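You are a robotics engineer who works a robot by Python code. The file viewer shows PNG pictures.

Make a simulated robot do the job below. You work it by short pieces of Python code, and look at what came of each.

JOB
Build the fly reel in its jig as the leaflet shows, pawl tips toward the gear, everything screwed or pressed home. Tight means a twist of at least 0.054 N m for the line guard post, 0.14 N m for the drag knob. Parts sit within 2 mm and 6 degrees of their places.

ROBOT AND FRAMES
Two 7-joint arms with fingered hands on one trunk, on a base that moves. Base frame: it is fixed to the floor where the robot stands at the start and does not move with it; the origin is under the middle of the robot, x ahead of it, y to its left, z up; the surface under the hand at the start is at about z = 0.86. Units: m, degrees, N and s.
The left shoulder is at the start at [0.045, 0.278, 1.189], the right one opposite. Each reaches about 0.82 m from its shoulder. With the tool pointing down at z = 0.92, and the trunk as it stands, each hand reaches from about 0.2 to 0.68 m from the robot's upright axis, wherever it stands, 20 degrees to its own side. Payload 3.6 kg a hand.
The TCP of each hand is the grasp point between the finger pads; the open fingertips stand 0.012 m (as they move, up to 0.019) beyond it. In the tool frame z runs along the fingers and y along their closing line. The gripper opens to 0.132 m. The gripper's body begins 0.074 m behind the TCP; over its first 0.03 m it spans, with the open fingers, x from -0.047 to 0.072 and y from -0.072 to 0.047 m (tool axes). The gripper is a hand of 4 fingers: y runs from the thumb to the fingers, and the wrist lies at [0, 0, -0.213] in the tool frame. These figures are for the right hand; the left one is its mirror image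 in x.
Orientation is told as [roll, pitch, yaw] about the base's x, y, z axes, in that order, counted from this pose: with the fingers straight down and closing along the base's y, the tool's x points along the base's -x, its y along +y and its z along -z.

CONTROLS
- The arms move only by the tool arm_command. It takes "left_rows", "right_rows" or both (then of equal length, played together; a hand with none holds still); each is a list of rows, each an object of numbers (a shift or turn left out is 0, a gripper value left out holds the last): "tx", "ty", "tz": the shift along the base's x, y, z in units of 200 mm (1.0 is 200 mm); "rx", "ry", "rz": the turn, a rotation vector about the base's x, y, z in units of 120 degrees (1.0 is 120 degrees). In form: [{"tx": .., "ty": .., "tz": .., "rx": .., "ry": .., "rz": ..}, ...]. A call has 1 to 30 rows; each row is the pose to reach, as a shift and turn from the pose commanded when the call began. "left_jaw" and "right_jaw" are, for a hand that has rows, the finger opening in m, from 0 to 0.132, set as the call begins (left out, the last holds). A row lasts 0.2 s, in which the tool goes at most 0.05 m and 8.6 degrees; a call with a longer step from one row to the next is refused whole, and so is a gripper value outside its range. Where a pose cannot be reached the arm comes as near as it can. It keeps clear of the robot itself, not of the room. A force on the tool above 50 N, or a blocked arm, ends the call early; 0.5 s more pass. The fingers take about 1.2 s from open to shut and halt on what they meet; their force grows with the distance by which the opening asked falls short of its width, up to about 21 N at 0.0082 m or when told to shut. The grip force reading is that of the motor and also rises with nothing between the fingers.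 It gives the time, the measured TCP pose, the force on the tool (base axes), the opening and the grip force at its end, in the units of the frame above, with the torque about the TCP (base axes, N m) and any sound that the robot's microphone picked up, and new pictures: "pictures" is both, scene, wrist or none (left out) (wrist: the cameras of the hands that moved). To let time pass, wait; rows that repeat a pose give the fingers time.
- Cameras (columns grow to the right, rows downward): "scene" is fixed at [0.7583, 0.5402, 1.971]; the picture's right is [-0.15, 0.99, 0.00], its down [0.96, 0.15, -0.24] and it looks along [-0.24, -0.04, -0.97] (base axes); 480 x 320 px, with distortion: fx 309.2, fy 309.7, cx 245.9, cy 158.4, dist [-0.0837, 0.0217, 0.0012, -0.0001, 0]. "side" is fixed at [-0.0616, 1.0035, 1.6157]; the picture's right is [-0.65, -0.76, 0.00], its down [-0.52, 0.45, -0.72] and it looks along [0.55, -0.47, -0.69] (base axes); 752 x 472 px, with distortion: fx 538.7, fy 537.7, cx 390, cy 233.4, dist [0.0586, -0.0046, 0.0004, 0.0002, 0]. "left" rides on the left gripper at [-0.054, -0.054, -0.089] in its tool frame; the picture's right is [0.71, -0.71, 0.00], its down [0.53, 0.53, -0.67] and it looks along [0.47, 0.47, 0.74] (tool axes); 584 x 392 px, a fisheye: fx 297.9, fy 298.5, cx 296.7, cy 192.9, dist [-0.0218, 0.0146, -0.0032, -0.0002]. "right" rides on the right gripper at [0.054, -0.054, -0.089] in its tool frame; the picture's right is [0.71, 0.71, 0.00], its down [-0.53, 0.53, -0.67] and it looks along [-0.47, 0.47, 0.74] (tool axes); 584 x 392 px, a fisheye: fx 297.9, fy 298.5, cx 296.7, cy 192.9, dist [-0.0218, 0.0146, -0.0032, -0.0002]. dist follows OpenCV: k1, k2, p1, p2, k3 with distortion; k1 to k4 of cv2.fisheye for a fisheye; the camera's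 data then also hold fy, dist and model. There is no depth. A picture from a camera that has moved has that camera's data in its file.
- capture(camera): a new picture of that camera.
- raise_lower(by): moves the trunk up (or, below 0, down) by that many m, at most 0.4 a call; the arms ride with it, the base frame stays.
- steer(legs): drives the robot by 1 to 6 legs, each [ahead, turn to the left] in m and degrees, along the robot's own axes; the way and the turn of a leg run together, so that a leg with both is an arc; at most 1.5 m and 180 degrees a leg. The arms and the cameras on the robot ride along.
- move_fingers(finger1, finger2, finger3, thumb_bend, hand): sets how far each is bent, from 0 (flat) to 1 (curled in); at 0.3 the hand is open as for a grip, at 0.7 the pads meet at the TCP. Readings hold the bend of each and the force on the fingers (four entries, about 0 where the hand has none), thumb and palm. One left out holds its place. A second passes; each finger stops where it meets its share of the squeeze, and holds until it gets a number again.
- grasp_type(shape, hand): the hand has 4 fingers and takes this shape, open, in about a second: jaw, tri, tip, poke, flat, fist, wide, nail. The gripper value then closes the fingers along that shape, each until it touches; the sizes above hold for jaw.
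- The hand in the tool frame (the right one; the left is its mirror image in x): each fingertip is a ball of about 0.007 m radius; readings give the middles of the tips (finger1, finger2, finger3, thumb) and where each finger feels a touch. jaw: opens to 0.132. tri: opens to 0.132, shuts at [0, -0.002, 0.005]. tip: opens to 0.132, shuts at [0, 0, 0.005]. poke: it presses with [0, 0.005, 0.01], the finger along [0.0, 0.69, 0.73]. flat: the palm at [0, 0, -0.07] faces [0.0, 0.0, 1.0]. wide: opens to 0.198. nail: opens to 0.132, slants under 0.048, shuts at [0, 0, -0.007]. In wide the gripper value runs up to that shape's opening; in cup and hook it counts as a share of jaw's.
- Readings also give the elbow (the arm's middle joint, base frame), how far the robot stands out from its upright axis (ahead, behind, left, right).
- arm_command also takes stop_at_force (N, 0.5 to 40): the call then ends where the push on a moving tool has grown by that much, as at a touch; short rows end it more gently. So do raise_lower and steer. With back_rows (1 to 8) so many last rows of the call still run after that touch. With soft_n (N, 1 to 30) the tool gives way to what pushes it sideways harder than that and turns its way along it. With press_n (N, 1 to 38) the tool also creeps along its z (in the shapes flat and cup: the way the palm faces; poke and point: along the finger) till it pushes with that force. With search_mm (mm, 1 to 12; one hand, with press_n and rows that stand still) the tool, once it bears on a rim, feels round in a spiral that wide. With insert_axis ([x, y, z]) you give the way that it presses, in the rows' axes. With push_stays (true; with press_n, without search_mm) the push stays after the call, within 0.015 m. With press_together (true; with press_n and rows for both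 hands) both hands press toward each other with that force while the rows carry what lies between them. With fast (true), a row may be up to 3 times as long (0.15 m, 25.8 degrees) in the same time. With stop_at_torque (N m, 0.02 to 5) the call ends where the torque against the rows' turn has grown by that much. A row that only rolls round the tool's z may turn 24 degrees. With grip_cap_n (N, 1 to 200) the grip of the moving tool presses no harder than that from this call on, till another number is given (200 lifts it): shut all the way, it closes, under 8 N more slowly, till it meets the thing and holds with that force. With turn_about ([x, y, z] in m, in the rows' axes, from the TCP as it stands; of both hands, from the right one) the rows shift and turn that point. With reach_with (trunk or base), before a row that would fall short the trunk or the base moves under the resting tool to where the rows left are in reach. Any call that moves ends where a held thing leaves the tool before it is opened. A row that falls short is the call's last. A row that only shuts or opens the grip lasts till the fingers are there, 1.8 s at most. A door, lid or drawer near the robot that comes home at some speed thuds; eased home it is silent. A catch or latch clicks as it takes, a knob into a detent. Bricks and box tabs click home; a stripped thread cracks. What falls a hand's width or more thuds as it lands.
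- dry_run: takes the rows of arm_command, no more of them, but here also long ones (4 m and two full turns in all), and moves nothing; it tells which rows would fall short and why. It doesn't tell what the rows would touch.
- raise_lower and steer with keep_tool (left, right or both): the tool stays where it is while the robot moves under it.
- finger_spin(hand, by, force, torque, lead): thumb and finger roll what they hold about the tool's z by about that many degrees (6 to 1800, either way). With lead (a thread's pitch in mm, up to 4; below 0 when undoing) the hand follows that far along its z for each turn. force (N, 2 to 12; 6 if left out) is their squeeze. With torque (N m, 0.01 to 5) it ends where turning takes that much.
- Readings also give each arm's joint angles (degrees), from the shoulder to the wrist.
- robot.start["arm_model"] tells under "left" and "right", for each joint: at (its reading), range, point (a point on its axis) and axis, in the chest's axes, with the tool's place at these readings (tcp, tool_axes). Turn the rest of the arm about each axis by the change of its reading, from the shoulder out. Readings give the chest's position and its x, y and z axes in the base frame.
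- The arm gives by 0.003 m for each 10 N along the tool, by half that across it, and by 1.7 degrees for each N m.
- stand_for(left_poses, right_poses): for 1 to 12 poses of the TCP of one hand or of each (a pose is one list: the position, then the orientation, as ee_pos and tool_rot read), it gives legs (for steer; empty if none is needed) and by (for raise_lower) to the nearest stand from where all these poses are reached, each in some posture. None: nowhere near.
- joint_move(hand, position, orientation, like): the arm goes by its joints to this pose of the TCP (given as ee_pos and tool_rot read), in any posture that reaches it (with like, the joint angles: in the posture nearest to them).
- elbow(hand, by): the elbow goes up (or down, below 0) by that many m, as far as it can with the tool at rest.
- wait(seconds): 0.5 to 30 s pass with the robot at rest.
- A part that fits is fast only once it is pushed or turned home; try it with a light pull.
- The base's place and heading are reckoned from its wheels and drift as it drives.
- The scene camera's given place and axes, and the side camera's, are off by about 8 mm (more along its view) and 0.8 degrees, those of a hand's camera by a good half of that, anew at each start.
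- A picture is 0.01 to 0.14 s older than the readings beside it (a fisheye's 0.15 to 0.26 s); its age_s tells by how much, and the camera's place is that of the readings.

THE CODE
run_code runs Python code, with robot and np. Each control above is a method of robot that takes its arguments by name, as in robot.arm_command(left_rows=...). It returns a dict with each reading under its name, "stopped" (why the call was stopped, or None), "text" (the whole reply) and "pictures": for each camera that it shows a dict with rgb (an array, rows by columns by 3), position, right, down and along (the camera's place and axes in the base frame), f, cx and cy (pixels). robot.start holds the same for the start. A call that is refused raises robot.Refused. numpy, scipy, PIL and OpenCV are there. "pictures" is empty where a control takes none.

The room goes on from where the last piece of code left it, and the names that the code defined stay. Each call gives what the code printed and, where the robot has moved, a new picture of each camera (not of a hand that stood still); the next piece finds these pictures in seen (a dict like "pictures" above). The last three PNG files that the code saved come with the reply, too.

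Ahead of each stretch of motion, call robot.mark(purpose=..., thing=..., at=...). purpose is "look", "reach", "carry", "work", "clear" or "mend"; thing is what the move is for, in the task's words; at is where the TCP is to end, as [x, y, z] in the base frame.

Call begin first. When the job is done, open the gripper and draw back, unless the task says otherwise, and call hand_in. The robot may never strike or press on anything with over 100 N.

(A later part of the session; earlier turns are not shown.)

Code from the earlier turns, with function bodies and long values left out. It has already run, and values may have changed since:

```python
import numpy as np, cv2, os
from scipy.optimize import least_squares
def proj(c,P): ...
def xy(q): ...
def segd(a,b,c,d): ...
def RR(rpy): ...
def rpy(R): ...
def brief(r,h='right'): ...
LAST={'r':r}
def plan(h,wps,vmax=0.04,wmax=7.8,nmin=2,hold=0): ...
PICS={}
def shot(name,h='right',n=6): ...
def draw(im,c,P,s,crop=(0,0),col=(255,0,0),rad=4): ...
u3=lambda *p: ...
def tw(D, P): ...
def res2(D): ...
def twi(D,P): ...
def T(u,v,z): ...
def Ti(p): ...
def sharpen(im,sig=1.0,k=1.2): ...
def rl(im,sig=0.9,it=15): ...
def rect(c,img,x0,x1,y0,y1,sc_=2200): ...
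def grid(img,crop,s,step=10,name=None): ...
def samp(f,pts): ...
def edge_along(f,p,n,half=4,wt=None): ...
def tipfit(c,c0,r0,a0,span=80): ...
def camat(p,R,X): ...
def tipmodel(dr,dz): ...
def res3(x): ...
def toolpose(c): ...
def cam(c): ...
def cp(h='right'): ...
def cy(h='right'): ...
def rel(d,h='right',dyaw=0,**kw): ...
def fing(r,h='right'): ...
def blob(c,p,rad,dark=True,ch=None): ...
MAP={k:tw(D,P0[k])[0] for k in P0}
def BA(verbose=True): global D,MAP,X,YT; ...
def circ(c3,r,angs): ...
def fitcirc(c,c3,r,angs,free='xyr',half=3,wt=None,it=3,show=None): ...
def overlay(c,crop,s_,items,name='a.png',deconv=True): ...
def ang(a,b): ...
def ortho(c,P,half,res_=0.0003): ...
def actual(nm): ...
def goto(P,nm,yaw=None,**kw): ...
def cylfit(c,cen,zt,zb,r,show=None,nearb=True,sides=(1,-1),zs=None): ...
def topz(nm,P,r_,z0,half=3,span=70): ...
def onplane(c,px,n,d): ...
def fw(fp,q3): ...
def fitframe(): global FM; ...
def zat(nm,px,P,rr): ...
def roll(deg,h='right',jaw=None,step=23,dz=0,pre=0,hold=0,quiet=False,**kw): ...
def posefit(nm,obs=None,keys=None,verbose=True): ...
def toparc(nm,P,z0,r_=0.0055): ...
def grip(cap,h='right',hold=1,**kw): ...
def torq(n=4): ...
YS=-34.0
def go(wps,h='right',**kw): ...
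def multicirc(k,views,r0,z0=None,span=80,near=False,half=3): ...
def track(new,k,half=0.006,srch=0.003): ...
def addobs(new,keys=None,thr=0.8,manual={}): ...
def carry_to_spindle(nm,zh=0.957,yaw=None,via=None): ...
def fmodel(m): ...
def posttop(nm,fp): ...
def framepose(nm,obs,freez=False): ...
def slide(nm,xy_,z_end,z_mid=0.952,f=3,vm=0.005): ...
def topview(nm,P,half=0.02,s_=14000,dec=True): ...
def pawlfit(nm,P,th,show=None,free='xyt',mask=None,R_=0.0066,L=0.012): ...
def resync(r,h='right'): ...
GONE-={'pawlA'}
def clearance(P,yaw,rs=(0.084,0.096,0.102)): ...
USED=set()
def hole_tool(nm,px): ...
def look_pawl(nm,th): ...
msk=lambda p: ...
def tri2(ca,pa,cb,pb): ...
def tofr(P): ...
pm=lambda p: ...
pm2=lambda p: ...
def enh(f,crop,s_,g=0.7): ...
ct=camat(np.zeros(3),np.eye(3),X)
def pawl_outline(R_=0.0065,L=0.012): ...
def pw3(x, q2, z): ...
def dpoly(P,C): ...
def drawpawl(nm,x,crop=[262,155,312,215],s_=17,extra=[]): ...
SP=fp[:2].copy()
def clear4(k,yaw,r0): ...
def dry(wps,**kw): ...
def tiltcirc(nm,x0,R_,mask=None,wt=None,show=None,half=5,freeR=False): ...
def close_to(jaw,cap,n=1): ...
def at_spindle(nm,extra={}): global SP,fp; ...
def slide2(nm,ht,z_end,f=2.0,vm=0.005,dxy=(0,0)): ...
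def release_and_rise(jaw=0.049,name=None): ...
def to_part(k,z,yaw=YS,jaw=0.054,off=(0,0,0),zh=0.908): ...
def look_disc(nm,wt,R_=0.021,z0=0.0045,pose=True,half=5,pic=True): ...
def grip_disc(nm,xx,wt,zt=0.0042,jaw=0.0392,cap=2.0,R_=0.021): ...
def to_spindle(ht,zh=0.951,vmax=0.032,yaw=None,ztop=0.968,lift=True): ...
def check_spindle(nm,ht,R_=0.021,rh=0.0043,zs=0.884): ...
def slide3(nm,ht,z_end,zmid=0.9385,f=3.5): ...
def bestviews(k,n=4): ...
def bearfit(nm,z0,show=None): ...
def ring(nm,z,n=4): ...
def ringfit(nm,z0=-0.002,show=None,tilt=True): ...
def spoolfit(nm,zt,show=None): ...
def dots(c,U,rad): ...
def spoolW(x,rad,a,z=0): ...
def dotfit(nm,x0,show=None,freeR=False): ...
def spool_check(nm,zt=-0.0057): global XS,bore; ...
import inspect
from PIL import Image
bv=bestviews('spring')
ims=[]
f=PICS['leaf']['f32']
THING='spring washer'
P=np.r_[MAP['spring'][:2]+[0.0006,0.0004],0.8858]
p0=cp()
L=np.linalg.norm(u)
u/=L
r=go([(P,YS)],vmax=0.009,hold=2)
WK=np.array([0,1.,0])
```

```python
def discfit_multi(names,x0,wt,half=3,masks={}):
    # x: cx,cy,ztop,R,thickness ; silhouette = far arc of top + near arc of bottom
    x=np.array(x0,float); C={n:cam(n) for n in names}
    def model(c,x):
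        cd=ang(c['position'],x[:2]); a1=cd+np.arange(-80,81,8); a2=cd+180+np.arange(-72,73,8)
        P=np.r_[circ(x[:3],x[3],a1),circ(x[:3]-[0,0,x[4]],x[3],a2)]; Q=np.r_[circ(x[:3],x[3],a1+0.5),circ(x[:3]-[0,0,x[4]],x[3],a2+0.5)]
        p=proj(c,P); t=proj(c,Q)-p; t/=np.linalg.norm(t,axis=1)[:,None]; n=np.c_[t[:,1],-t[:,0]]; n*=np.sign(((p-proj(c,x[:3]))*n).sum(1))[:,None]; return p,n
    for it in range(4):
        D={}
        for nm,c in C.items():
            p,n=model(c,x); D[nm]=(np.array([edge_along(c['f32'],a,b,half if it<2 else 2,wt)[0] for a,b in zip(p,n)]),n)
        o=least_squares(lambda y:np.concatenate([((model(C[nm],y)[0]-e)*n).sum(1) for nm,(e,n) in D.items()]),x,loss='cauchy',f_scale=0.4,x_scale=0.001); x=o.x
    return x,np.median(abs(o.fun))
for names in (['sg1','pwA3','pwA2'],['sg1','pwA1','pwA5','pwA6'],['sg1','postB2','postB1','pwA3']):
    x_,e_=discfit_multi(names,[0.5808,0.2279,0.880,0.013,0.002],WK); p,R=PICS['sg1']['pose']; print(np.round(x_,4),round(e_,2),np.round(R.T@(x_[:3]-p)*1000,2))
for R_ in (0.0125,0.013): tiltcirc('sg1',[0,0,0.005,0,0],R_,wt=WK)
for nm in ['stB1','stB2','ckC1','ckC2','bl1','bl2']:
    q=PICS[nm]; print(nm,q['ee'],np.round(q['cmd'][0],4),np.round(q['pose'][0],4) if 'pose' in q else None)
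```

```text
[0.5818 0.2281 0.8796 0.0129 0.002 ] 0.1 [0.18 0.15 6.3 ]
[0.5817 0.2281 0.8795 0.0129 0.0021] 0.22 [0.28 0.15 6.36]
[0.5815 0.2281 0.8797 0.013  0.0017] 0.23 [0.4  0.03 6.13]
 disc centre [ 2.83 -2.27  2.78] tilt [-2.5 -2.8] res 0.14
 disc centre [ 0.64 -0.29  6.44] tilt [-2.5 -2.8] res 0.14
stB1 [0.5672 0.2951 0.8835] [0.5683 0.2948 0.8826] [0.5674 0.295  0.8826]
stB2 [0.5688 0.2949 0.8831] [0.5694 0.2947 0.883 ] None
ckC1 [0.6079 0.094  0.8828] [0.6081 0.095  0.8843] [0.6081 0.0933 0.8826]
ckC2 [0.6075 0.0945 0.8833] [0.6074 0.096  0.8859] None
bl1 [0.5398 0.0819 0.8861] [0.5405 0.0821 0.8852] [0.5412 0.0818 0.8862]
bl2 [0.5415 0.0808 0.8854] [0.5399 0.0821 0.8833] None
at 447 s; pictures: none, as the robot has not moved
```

```python
d=RR([0,0,cy()])@np.array([0.0003,0.0,0.0018])
r=go([(cp()+d,cy())],vmax=0.003,hold=1)
q=shot('sg2',n=4); xx=tiltcirc('sg2',[0,0,0.005,0,0],0.013,wt=WK)
if abs(xx[2]-0.0046)<0.0008 and np.linalg.norm(xx[:2])<0.0013:
    r=robot.arm_command(right_rows=[dict(tx=0.0)]*2,right_jaw=0.0240,grip_cap_n=2.0); LAST['r']=r; brief(r); fing(r); print(r.get('right_touch'))
xx=look_disc('sg3',WK,R_=0.013,pose=False,half=4)
```

```text
447.5 | None | [0.5825, 0.2287, 0.8825] | [-0.3, -0.1, -34.2] | [0.8, -0.3, 0.1] | [0.0, -0.02, 0.0] | 0.0376 | 0.0
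   meas-cmd mm [ 0.9  0.2 -1.5] elbow [0.4021, 0.0547, 1.2435] q [18.7, 80.7, -50.8, 106.9, 70.7, -61.9, -4.9]
    ["right joints allow a turn about the tool's z of: [230.0, -170.0]"]
 disc centre [ 0.72 -0.71  4.57] tilt [-2.2 -2.8] res 0.13
448.5 | None | [0.5826, 0.2285, 0.8821] | [-0.3, -0.1, -34.2] | [0.3, 0.6, -0.6] | [0.03, 0.02, -0.03] | 0.0266 | 2.5
   tips [[19.3, 0.2, 4.8], [-0.2, 18.6, 4.6], [-18.5, -0.6, 4.9], [-0.2, -18.7, 5.4]] F [1.4, 1.0, 1.3, 0.0, 0.9, 0.0] bend [0.63, 0.63, 0.63, 0.62]
[[0.0141, -0.0002, 0.0067], [0.0003, 0.0134, 0.0049], [-0.0143, 0.0006, 0.0057], [0.0005, -0.0137, 0.0049]]
 disc centre [ 0.04 -0.04  2.67] tilt [-3.1 -3.5] res 0.29
 tool [0.5814 0.2281 0.8828] disc [0.5814 0.228  0.8801]
at 449 s; pictures: scene, right, side, a.png
```

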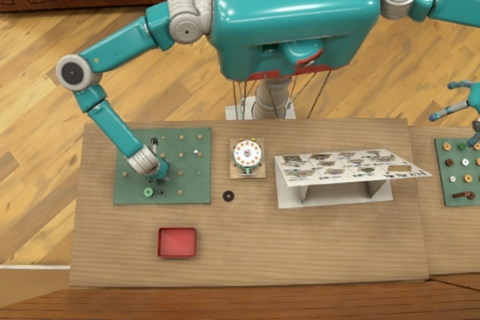

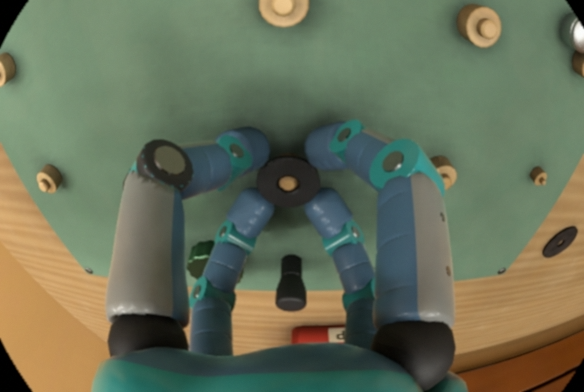

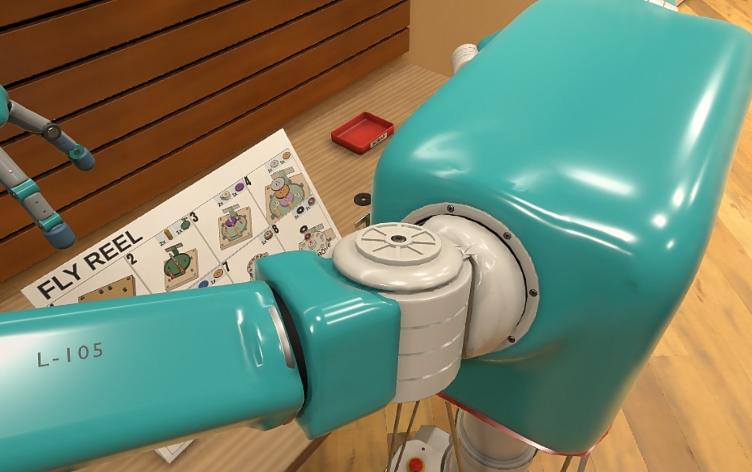

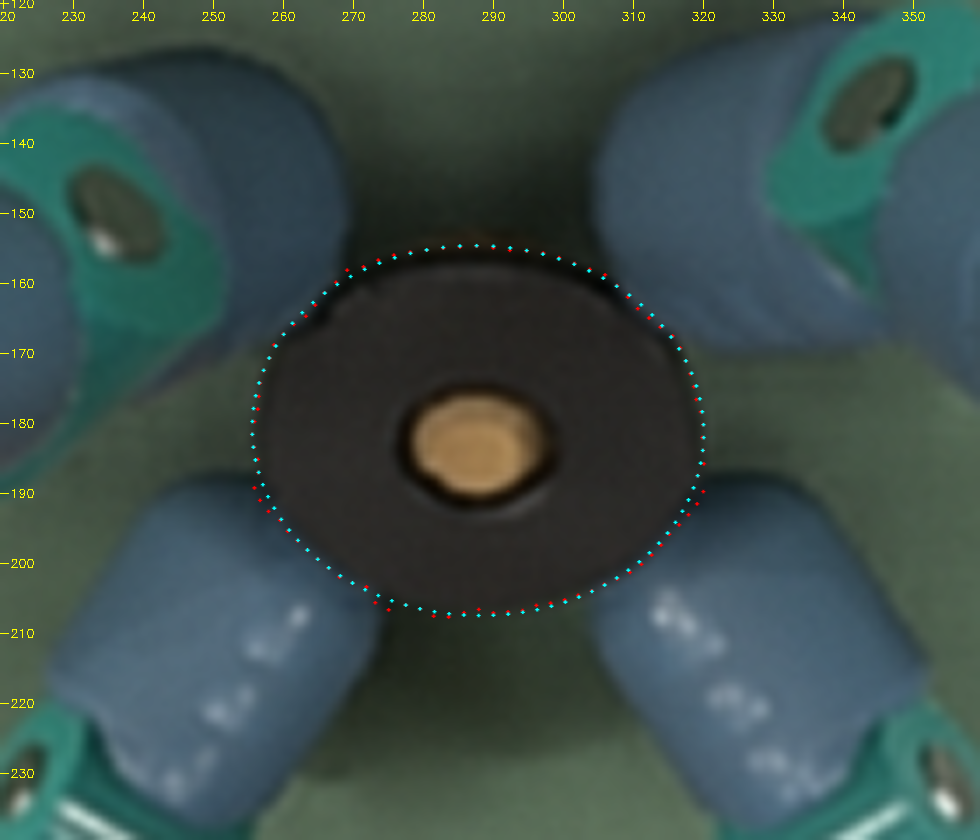

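```python
robot.mark(purpose='carry',thing=THING,at=[float(SP[0]),float(SP[1]),0.931])
r=go([(cp()+[0,0,0.014],cy())],vmax=0.006,quiet=False); fing(r)
xx=look_disc('sg4',WK,R_=0.013,pose=False,half=4,z0=0.003)
```

```text
449.6 | None | [0.5832, 0.2292, 0.8982] | [-0.3, -0.1, -34.2] | [0.0, -0.1, -0.8] | [0.01, -0.04, 0.01] | 0.0263 | 1.7
   meas-cmd mm [1.6 0.7 0.2] elbow [0.4018, 0.0532, 1.2523] q [19.1, 82.6, -49.9, 108.8, 72.2, -62.8, -4.5]
    ["right joints allow a turn about the tool's z of: [180.0, -170.0]"]
   tips [[19.3, 0.2, 4.8], [-0.2, 18.6, 4.6], [-18.5, -0.6, 4.9], [-0.2, -18.7, 5.4]] F [1.3, 1.1, 1.3, 0.0, 0.8, 0.0] bend [0.63, 0.63, 0.63, 0.62]
 disc centre [-0.1   0.1   3.58] tilt [-2.1 -2.1] res 0.24
 tool [0.5821 0.2294 0.8978] disc [0.5822 0.2294 0.8942]
at 450 s; pictures: scene, right, side, a.png
```

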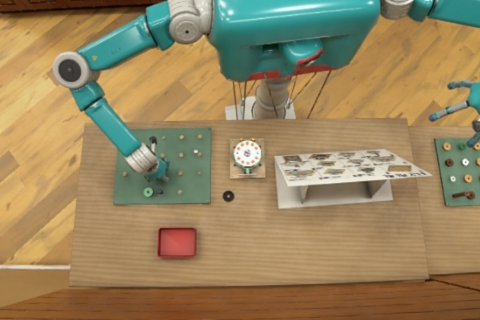

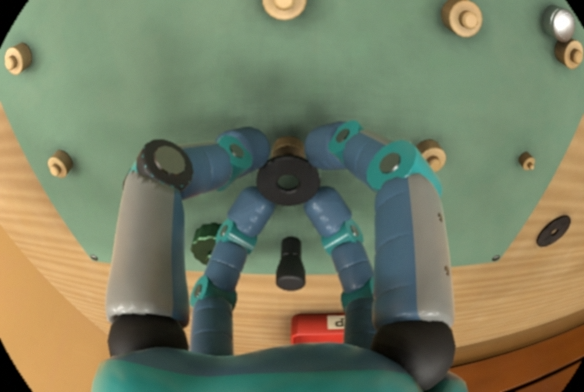

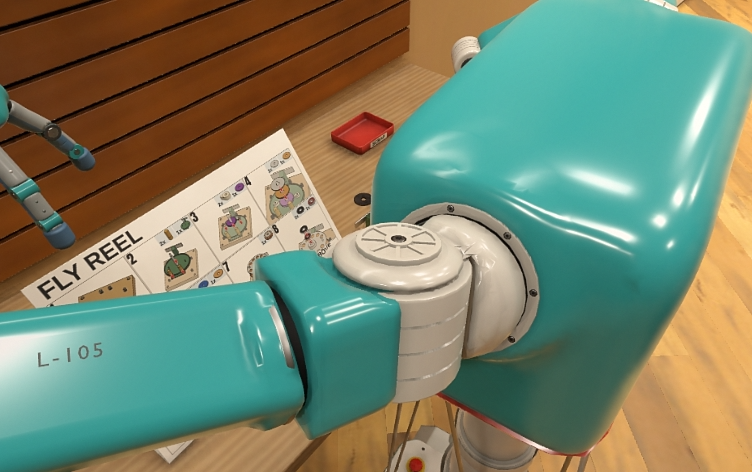

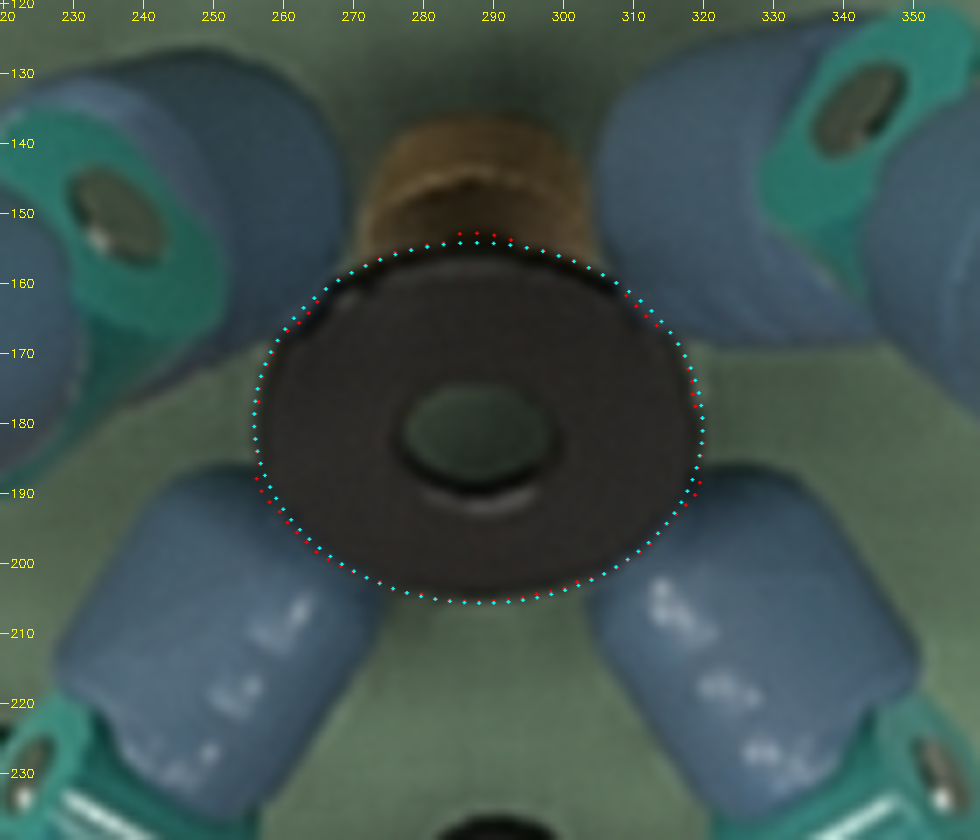

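```python
GONE.add('spring'); USED.add('spring')
ht=np.array([0.0,0.0,0.0033]); OFFJ=np.array([0.0002,-0.0002,0])
r=to_spindle(ht,zh=0.953,vmax=0.03,lift=False); fing(r)
check_spindle('sg5',ht,R_=0.013,zs=0.929)
```

```text
453.1 | None | [0.464, 0.5184, 0.9538] | [-0.3, -0.1, -34.2] | [1.0, 0.3, 0.0] | [0.01, 0.05, 0.01] | 0.0272 | 1.9
   meas-cmd mm [ 0.1 -2.6  0.8] elbow [0.4999, 0.2338, 1.1413] q [43.1, 41.3, -62.1, 126.4, 57.8, -99.2, 46.6]
    ["right joints allow a turn about the tool's z of: [140.0, -240.0]"]
   tips [[19.3, 0.2, 4.8], [-0.2, 18.6, 4.6], [-18.5, -0.6, 4.9], [-0.2, -18.7, 5.4]] F [1.4, 1.1, 1.4, 0.1, 0.9, 0.0] bend [0.63, 0.63, 0.63, 0.62]
sg5 pose [0.4635 0.5194 0.9533] [ -0.17  -0.05 -34.18] dp [ 0.2  0.2 -0.4] n 6 err {'jscrNL': 0.2, 'jscrNR': 0.4, 'pinNL': 0.2, 'pinNR': 0.3, 'peg4': 0.5, 'peg3': 0.6}
frame [0.4637 0.5212] 10.17 postz 0.9117 [ 0.4  0.  -0.3 -0. ]
hole - spindle [-0.24 -1.8   9.3 ] actual-cmd [-0.47 -1.64  0.3 ]
at 453 s; pictures: scene, right, side, a.png
```

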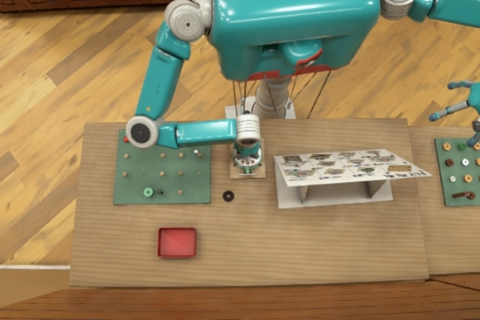

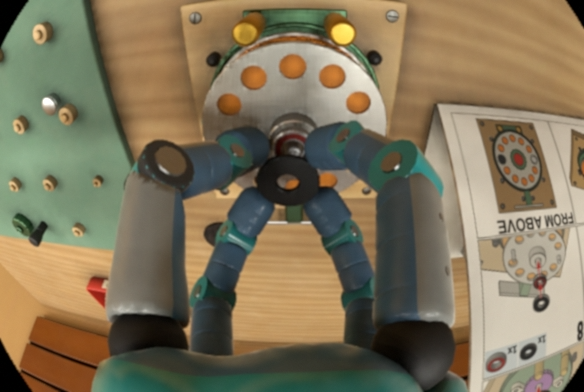

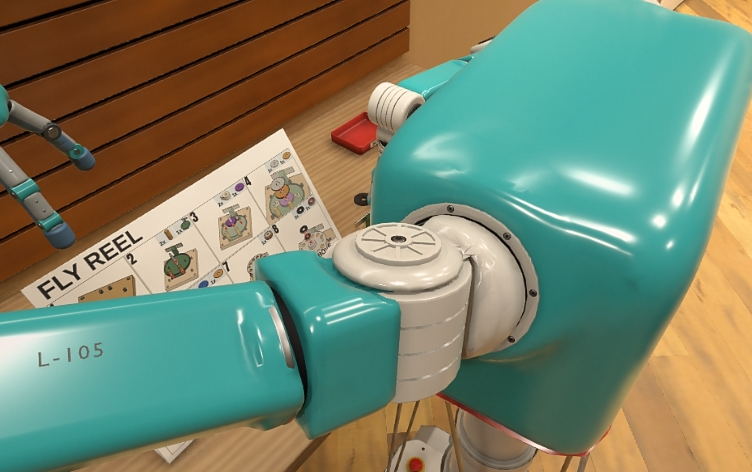

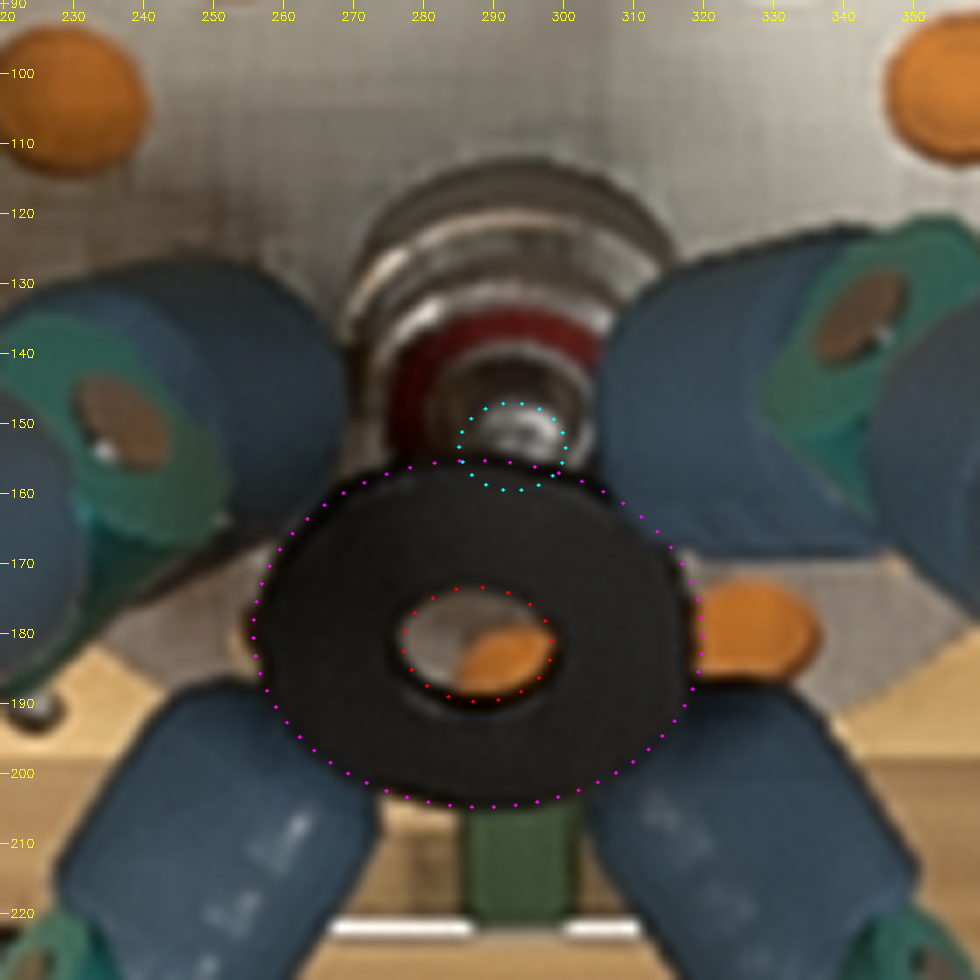

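```python
c0=cp(); d=np.array([0.0001,0.0012,0])
r=go([(c0+d+[0,0,-0.003],cy()),(c0+d+[0,0,-0.0135],cy())],vmax=0.0035,stop_at_force=3.5,hold=1); fing(r)
check_spindle('sg6',ht,R_=0.013,zs=0.9407)
```

```text
455.0 | None | [0.4651, 0.5223, 0.938] | [-0.3, -0.1, -34.2] | [1.2, 0.1, 0.1] | [-0.01, 0.0, 0.01] | 0.0273 | 2.1
   meas-cmd mm [ 1.1  0.1 -1.5] elbow [0.4965, 0.2381, 1.1319] q [42.1, 40.7, -63.4, 124.4, 55.8, -97.5, 45.5]
    ["right joints allow a turn about the tool's z of: [140.0, -270.0]"]
   tips [[18.6, -0.1, 4.1], [-0.2, 18.6, 4.6], [-18.7, 0.8, 4.6], [-0.2, -18.7, 5.4]] F [1.2, 1.4, 1.0, 0.1, 1.3, 0.0] bend [0.63, 0.63, 0.63, 0.62]
sg6 pose [0.4648 0.5213 0.9383] [ -0.12  -0.07 -34.19] dp [ 0.3 -0.6  0.1] n 8 err {'jscrNL': 0.2, 'jscrNR': 0.4, 'pinNL': 0.4, 'pinNR': 0.3, 'jscrFL': 0.3, 'jscrFR': 0.2, 'peg4': 0.2, 'peg3': 0.9}
frame [0.4638 0.5213] 10.29 postz 0.9117 [ 0.3 -0.  -0.3 -0. ]
hole - spindle [ 0.97  0.02 -5.71] actual-cmd [ 0.72 -0.92 -1.21]
at 455 s; pictures: scene, right, side, a.png
```

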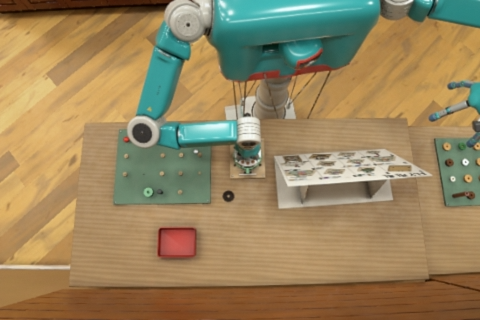

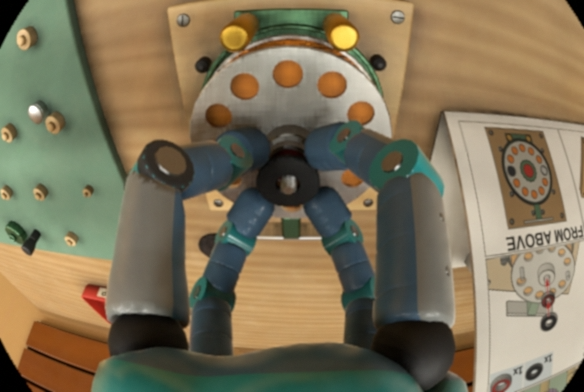

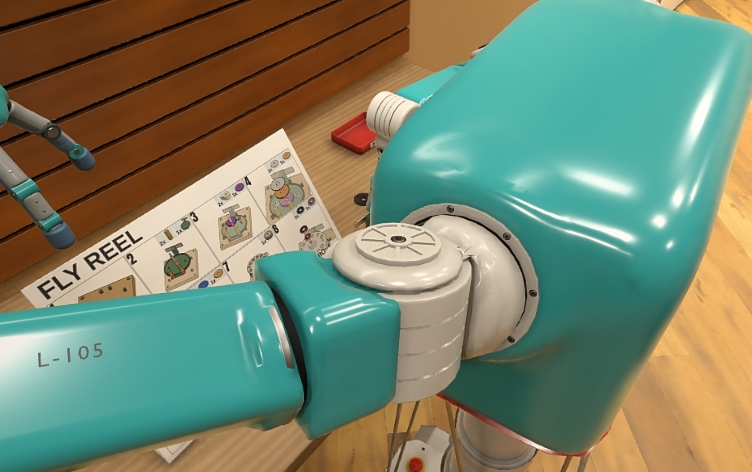

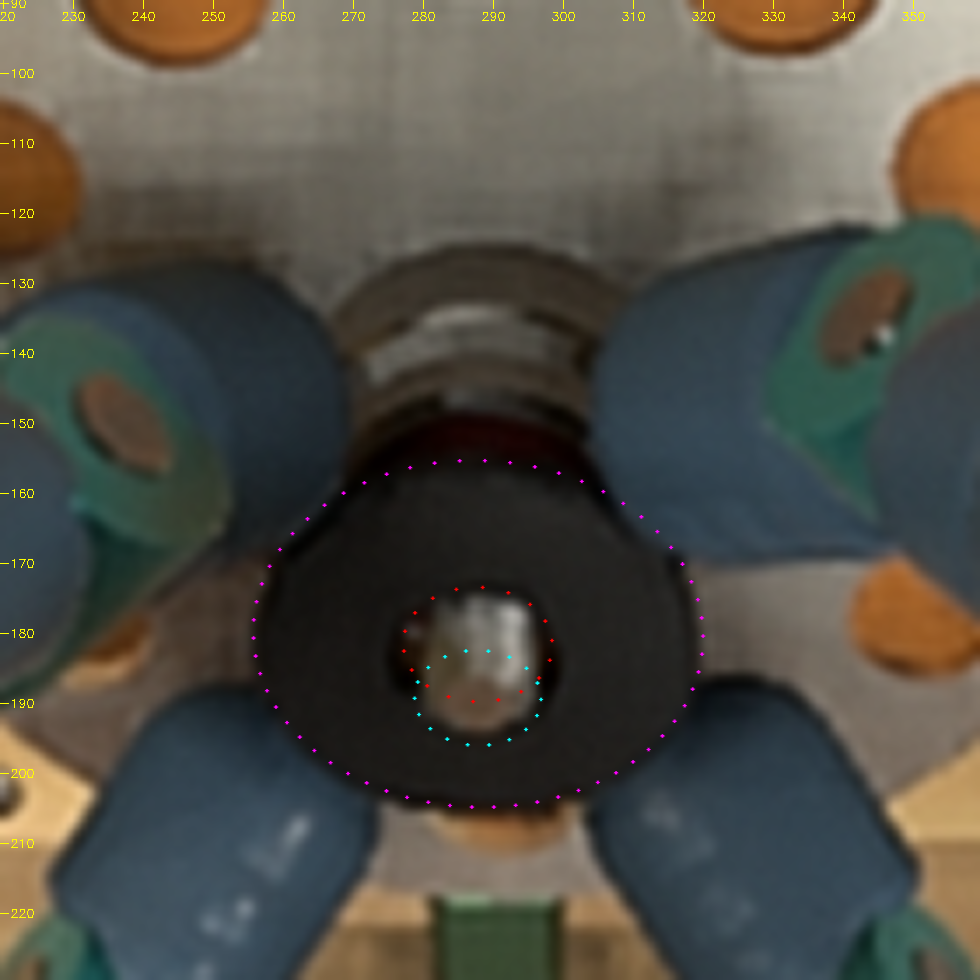

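```python
c0=cp(); d=np.array([-0.0009,-0.0001,0])
r=go([(c0+d+[0,0,-0.0015],cy()),(c0+d+[0,0,-0.0074],cy())],vmax=0.0025,stop_at_force=3.5,hold=1); fing(r)
check_spindle('sg7',ht,R_=0.013,zs=0.9407); xx=tiltcirc('sg7',[0,0,0.003,0,0],0.013,wt=WK,half=4); p,R=PICS['sg7']['pose']; print(p+R@xx[:3])
```

```text
456.7 | None | [0.465, 0.5214, 0.9328] | [-0.3, -0.1, -34.2] | [0.9, 0.3, -0.1] | [-0.01, -0.01, -0.01] | 0.0267 | 1.7
   meas-cmd mm [ 1.9 -0.7  0.7] elbow [0.4948, 0.2355, 1.129] q [41.6, 40.5, -64.0, 123.8, 54.9, -96.8, 45.2]
    ["right joints allow a turn about the tool's z of: [140.0, -270.0]"]
   tips [[19.1, 0.7, 4.4], [-0.2, 18.6, 4.6], [-19.0, 0.4, 5.3], [-0.2, -18.7, 5.4]] F [1.2, 1.1, 1.3, 0.1, 1.1, 0.0] bend [0.63, 0.63, 0.63, 0.62]
sg7 pose [0.4636 0.5215 0.9319] [ -0.16  -0.03 -34.15] dp [-0.9 -0.  -0.2] n 8 err {'jscrNL': 0.3, 'jscrNR': 0.3, 'pinNL': 0.6, 'pinNR': 0.3, 'jscrFL': 0.4, 'jscrFR': 0.1, 'peg4': 0.3, 'peg3': 0.7}
frame [0.4638 0.5213] 10.25 postz 0.9117 [ 0.6 -0.  -0.5 -0. ]
hole - spindle [ -0.16   0.22 -12.14] actual-cmd [ 0.51 -0.62 -0.24]
 disc centre [-0.5   0.25  3.74] tilt [-4.6 -2.5] res 0.28
[0.4642 0.5214 0.9281]
at 457 s; pictures: scene, right, side, a.png
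```

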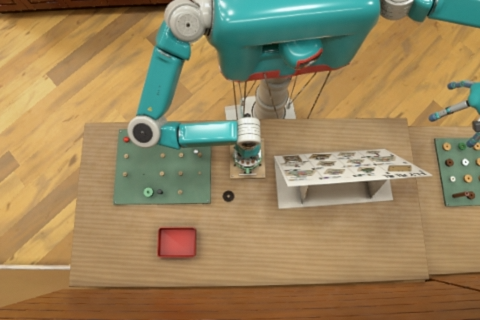

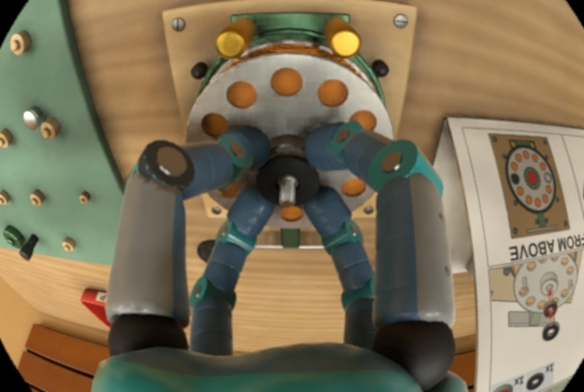

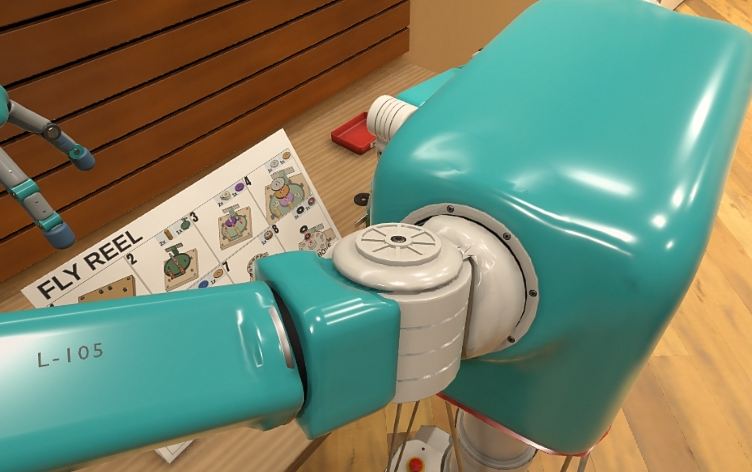

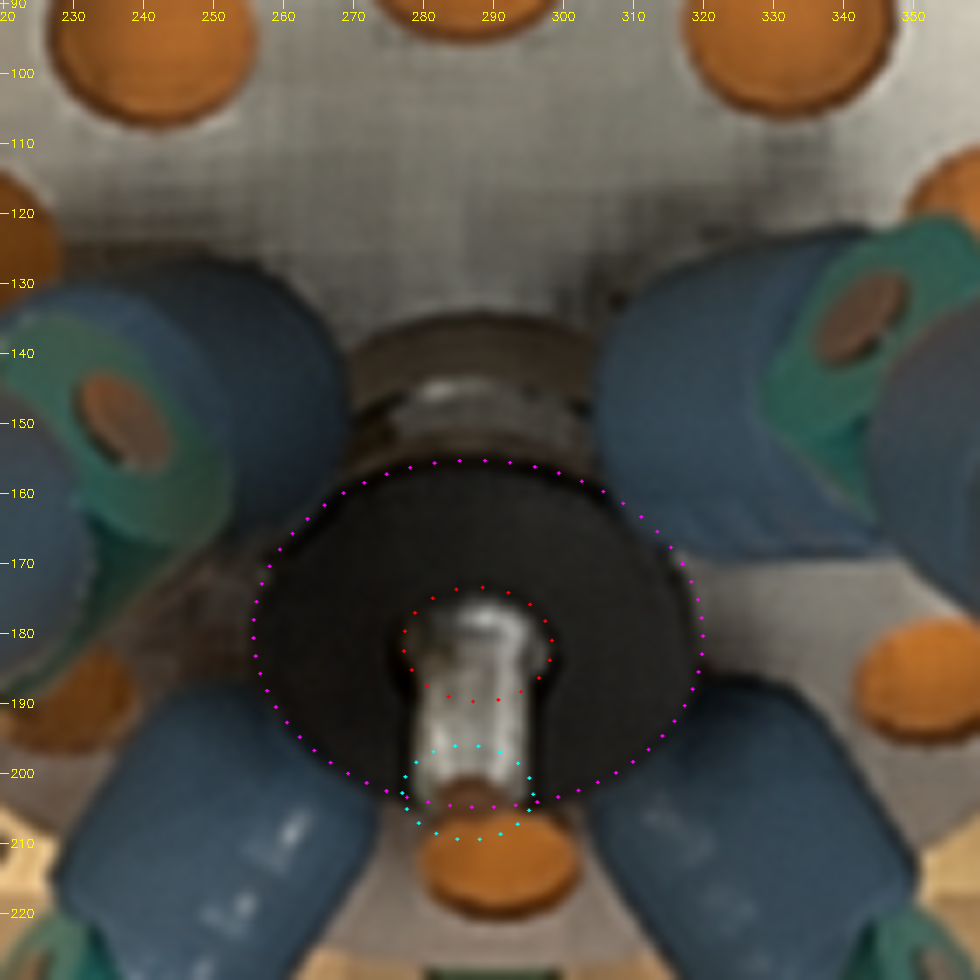

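```python
r=go([(cp()+[0,0,-0.0012],cy())],vmax=0.002,nmin=1)
release_and_rise(jaw=0.044)
p,R=at_spindle('sg8'); show=[]; xx=tiltcirc('sg8',[0,0,0.003,0,0],0.013,wt=WK,half=4,show=show); print(p+R@xx[:3]); overlay(cam('sg8'),np.array([220,110,360,240]),7,show)
ims=[]
for k in ['knob']:
    bv=bestviews(k); print([(round(a,3),b,np.round(c).tolist()) for a,b,c in bv[:12]])
    for a,nm,u in bv[:8]:
        u=np.round(u).astype(int); f=PICS[nm]['f32']; 
        x0,y0=max(u[0]-45,0),max(u[1]-50,0); im=np.zeros((90,90,3),np.float32); t=f[y0:y0+90,x0:x0+90]; im[:t.shape[0],:t.shape[1]]=t
        im=cv2.resize((255*(im/255)**0.6).clip(0,255).astype(np.uint8),None,fx=4,fy=4,interpolation=cv2.INTER_CUBIC); cv2.putText(im,nm,(5,15),0,0.5,(255,255,0),1); ims.append(im)
Image.fromarray(np.vstack([np.hstack(ims[:4]),np.hstack(ims[4:8])])).save('b.png')
```

```text
457.6 | None | [0.4639, 0.522, 0.931] | [-0.3, -0.1, -34.2] | [-0.4, 0.2, 0.4] | [0.02, -0.03, -0.01] | 0.0267 | 2.2
   meas-cmd mm [ 0.8 -0.1  0.1] elbow [0.4928, 0.2341, 1.1288] q [41.5, 40.4, -64.2, 123.6, 54.6, -96.7, 45.1]
    ["right joints allow a turn about the tool's z of: [140.0, -270.0]"]
458.7 | None | [0.4639, 0.5219, 0.931] | [-0.3, -0.1, -34.2] | [-0.2, -0.2, -0.1] | [0.01, -0.01, 0.03] | 0.0437 | 0.1
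   tips [[28.1, 0.6, 5.0], [-0.1, 28.1, 4.0], [-27.6, 0.0, 5.1], [0.4, -28.1, 5.1]] F [0.0, 0.1, 0.0, 0.0, 0.0, 0.1] bend [0.57, 0.57, 0.58, 0.57]
sg8 pose [0.4636 0.5218 0.9304] [ -0.15  -0.08 -34.15] dp [ 0.2  0.1 -0.4] n 8 err {'jscrNL': 0.2, 'jscrNR': 0.4, 'pinNL': 0.5, 'pinNR': 0.3, 'jscrFL': 0.5, 'jscrFR': 0.7, 'peg4': 0.3, 'peg3': 0.5}
frame [0.4638 0.5213] 10.28 postz 0.9117 [ 0.5 -0.  -0.4 -0. ]
 disc centre [-0.19  0.15  3.38] tilt [-2.  -2.9] res 0.29
[0.4638 0.5218 0.927 ]
[(np.float64(0.132), 'pwB1', [420.0, 168.0]), (np.float64(0.176), 'postB2', [331.0, 257.0]), (np.float64(0.177), 'sg1', [214.0, 271.0]), (np.float64(0.19), 'ckC1', [442.0, 271.0]), (np.float64(0.199), 'postB1', [326.0, 215.0]), (np.float64(0.206), 'stB1', [115.0, 268.0]), (np.float64(0.235), 'ckB1', [233.0, 319.0]), (np.float64(0.246), 'bl1', [407.0, 314.0]), (np.float64(0.259), 'gear2', [155.0, 313.0]), (np.float64(0.274), 'gear1', [164.0, 272.0]), (np.float64(0.291), 'postA3', [188.0, 324.0]), (np.float64(0.292), 'postA2', [188.0, 324.0])]
at 459 s; pictures: scene, right, side, a.png, b.png
```

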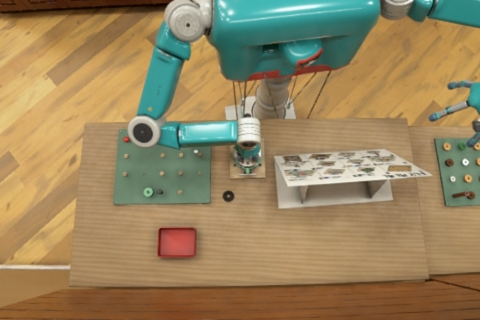

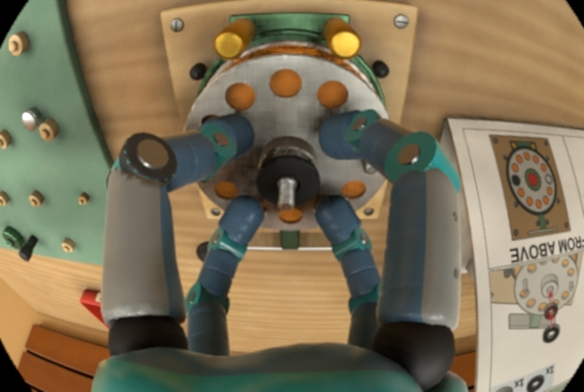

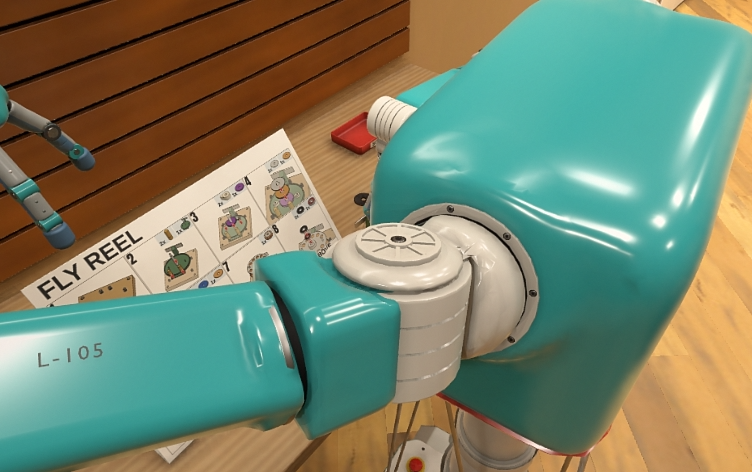

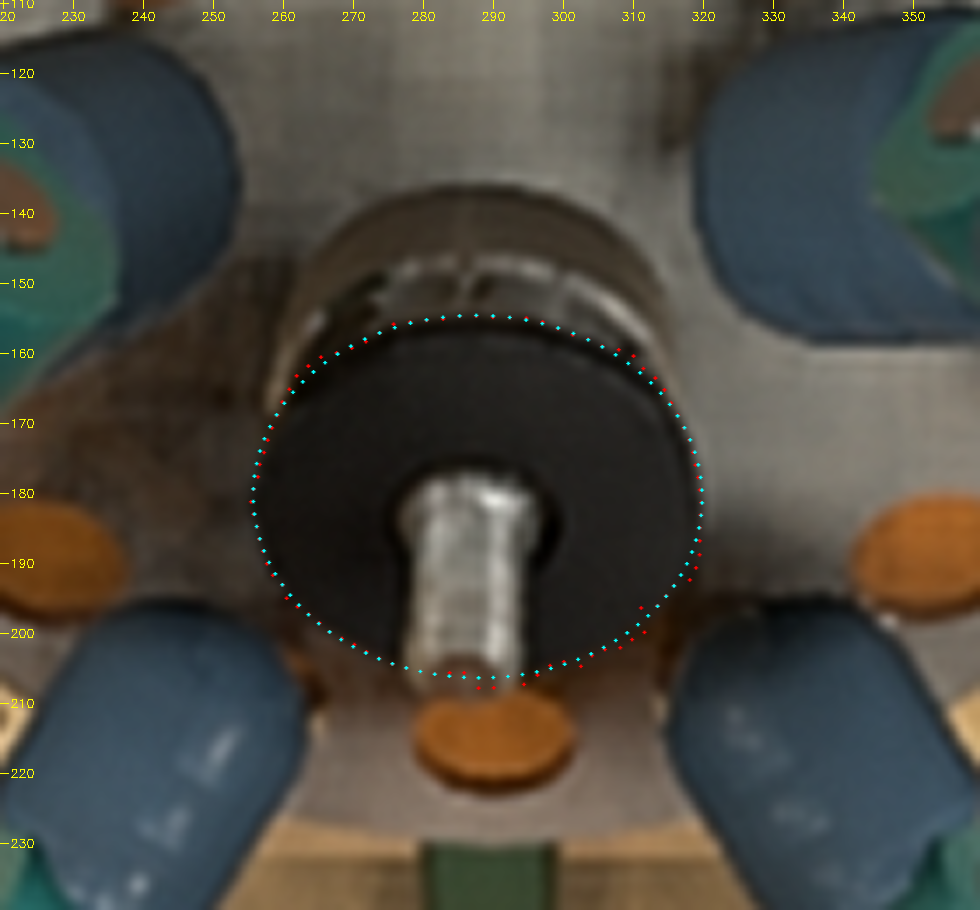

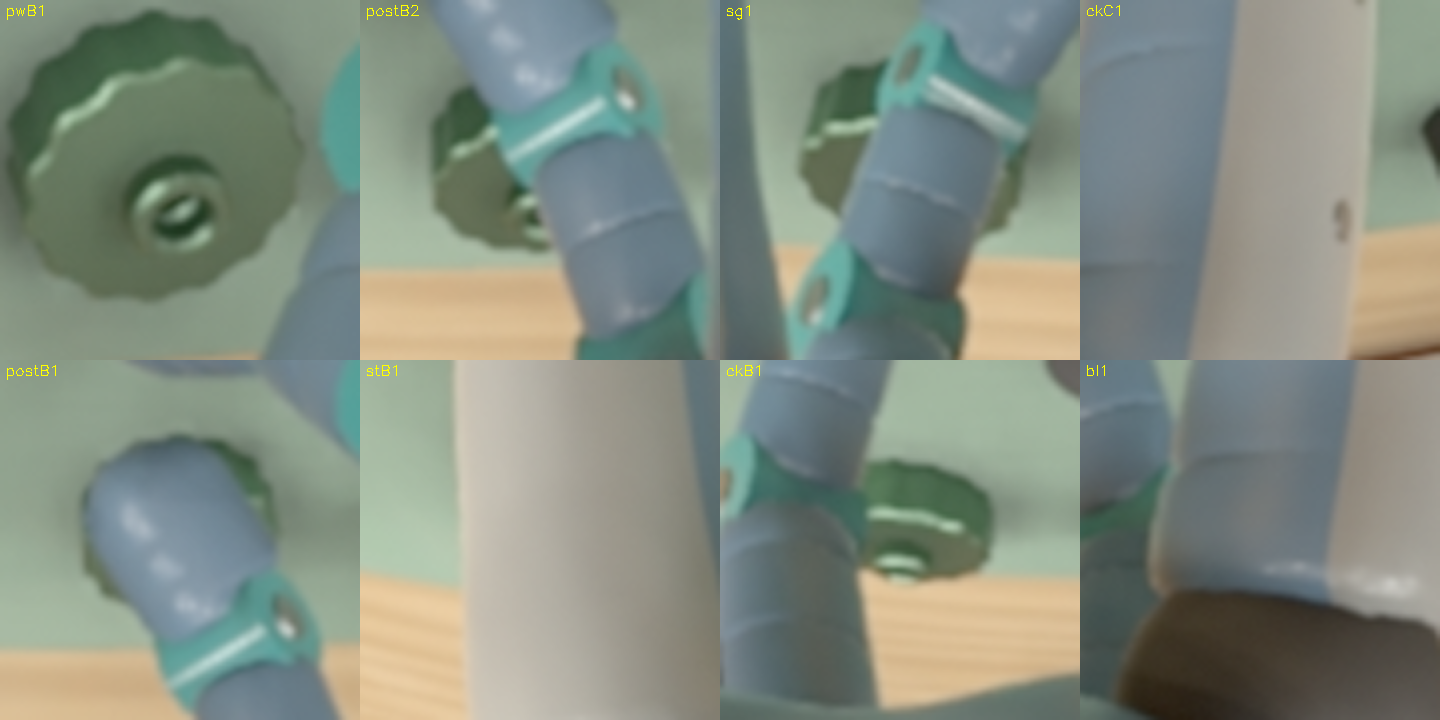

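```python
def crops(names,P,show_fn,half=45,s=5,g=0.6,fn='a.png'):
    ims=[]
    for nm in names:
        c=cam(nm); u=np.round(proj(c,P)[0]).astype(int); f=PICS[nm]['f32']
        x0,y0=max(u[0]-half,0),max(u[1]-half,0); im=np.zeros((2*half,2*half,3),np.float32); t=f[y0:y0+2*half,x0:x0+2*half]; im[:t.shape[0],:t.shape[1]]=t
        im=cv2.resize((255*(im/255).clip(0,1)**g).astype(np.uint8),None,fx=s,fy=s,interpolation=cv2.INTER_CUBIC)
        for W,col in show_fn():
            for a in proj(c,W): cv2.circle(im,(int((a[0]-x0+0.5)*s),int((a[1]-y0+0.5)*s)),1,col,-1)
        cv2.putText(im,nm,(5,15),0,0.5,(255,255,0),1); ims.append(im)
    n=(len(ims)+1)//2
    while len(ims)<2*n: ims.append(ims[0]*0)
    Image.fromarray(np.vstack([np.hstack(ims[:n]),np.hstack(ims[n:])])).save(fn)
A10=np.arange(0,360,10)
K=np.array([0.6552,0.1962])
crops(['pwB1','sg1','beB1','ckB1','postB2','gear1'],np.r_[K,0.878],lambda:[(circ(np.r_[K,0.870],0.017,A10),(255,0,0)),(circ(np.r_[K,0.881],0.017,A10),(0,255,255)),(circ(np.r_[K,0.884],0.005,A10),(255,255,0))])
```

```text
Traceback (most recent call last):
  File "code196", line 15, in <module>
    crops(['pwB1','sg1','beB1','ckB1','postB2','gear1'],np.r_[K,0.878],lambda:[(circ(np.r_[K,0.870],0.017,A10),(255,0,0)),(circ(np.r_[K,0.881],0.017,A10),(0,255,255)),(circ(np.r_[K,0.884],0.005,A10),(255,255,0))])
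    ~~~~~^^^^^^^^^^^^^^^^^^^^^^^^^^^^^^^^^^^^^^^^^^^^^^^^^^^^^^^^^^^^^^^^^^^^^^^^^^^^^^^^^^^^^^^^^^^^^^^^^^^^^^^^^^^^^^^^^^^^^^^^^^^^^^^^^^^^^^^^^^^^^^^^^^^^^^^^^^^^^^^^^^^^^^^^^^^^^^^^^^^^^^^^^^^^^^^^^^^^^^^^^^^^
  File "code196", line 4, in crops
    c=cam(nm); u=np.round(proj(c,P)[0]).astype(int); f=PICS[nm]['f32']
  File "code14", line 21, in cam
    p,R=c.get('pose') or toolpose(c); d=camat(p,R,X); d['f32']=c['f32']; d['rgb']=c['rgb']; return d
                                        ~~~~~^^^^^^^
  File "code14", line 5, in camat
    Rc=R@XN_R@Rot.from_rotvec(X[3:6]).as_matrix(); c=dict(K); c['position']=p+R@(XN_p+XN_R@X[:3]); c['right'],c['down'],c['along']=Rc.T; return c
                                                     ~~~~^^^
TypeError: cannot convert dictionary update sequence element #0 to a sequence
at 459 s; pictures: none, as the robot has not moved
```

```python
print({k:v for k,v in ct.items() if k not in('f32','rgb')})
K={k:v for k,v in ct.items() if k not in('f32','rgb','position','right','down','along')}
KN=np.array([0.6552,0.1962])
crops(['pwB1','sg1','beB1','ckB1','postB2','gear1'],np.r_[KN,0.878],lambda:[(circ(np.r_[KN,0.870],0.017,A10),(255,0,0)),(circ(np.r_[KN,0.881],0.017,A10),(0,255,255)),(circ(np.r_[KN,0.884],0.005,A10),(255,255,0))])
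```

```text
{'f': 297.9, 'fy': 298.5, 'cx': 296.7, 'cy': 192.9, 'dist': array([-0.0218,  0.0146, -0.0032, -0.0002]), 'model': 'fisheye', 'position': array([ 0.0574, -0.0519, -0.0889]), 'right': array([ 0.7043,  0.7099, -0.0004]), 'down': array([-0.527 ,  0.5224, -0.6704]), 'along': array([-0.4758,  0.4724,  0.742 ])}
at 459 s; pictures: a.png
```

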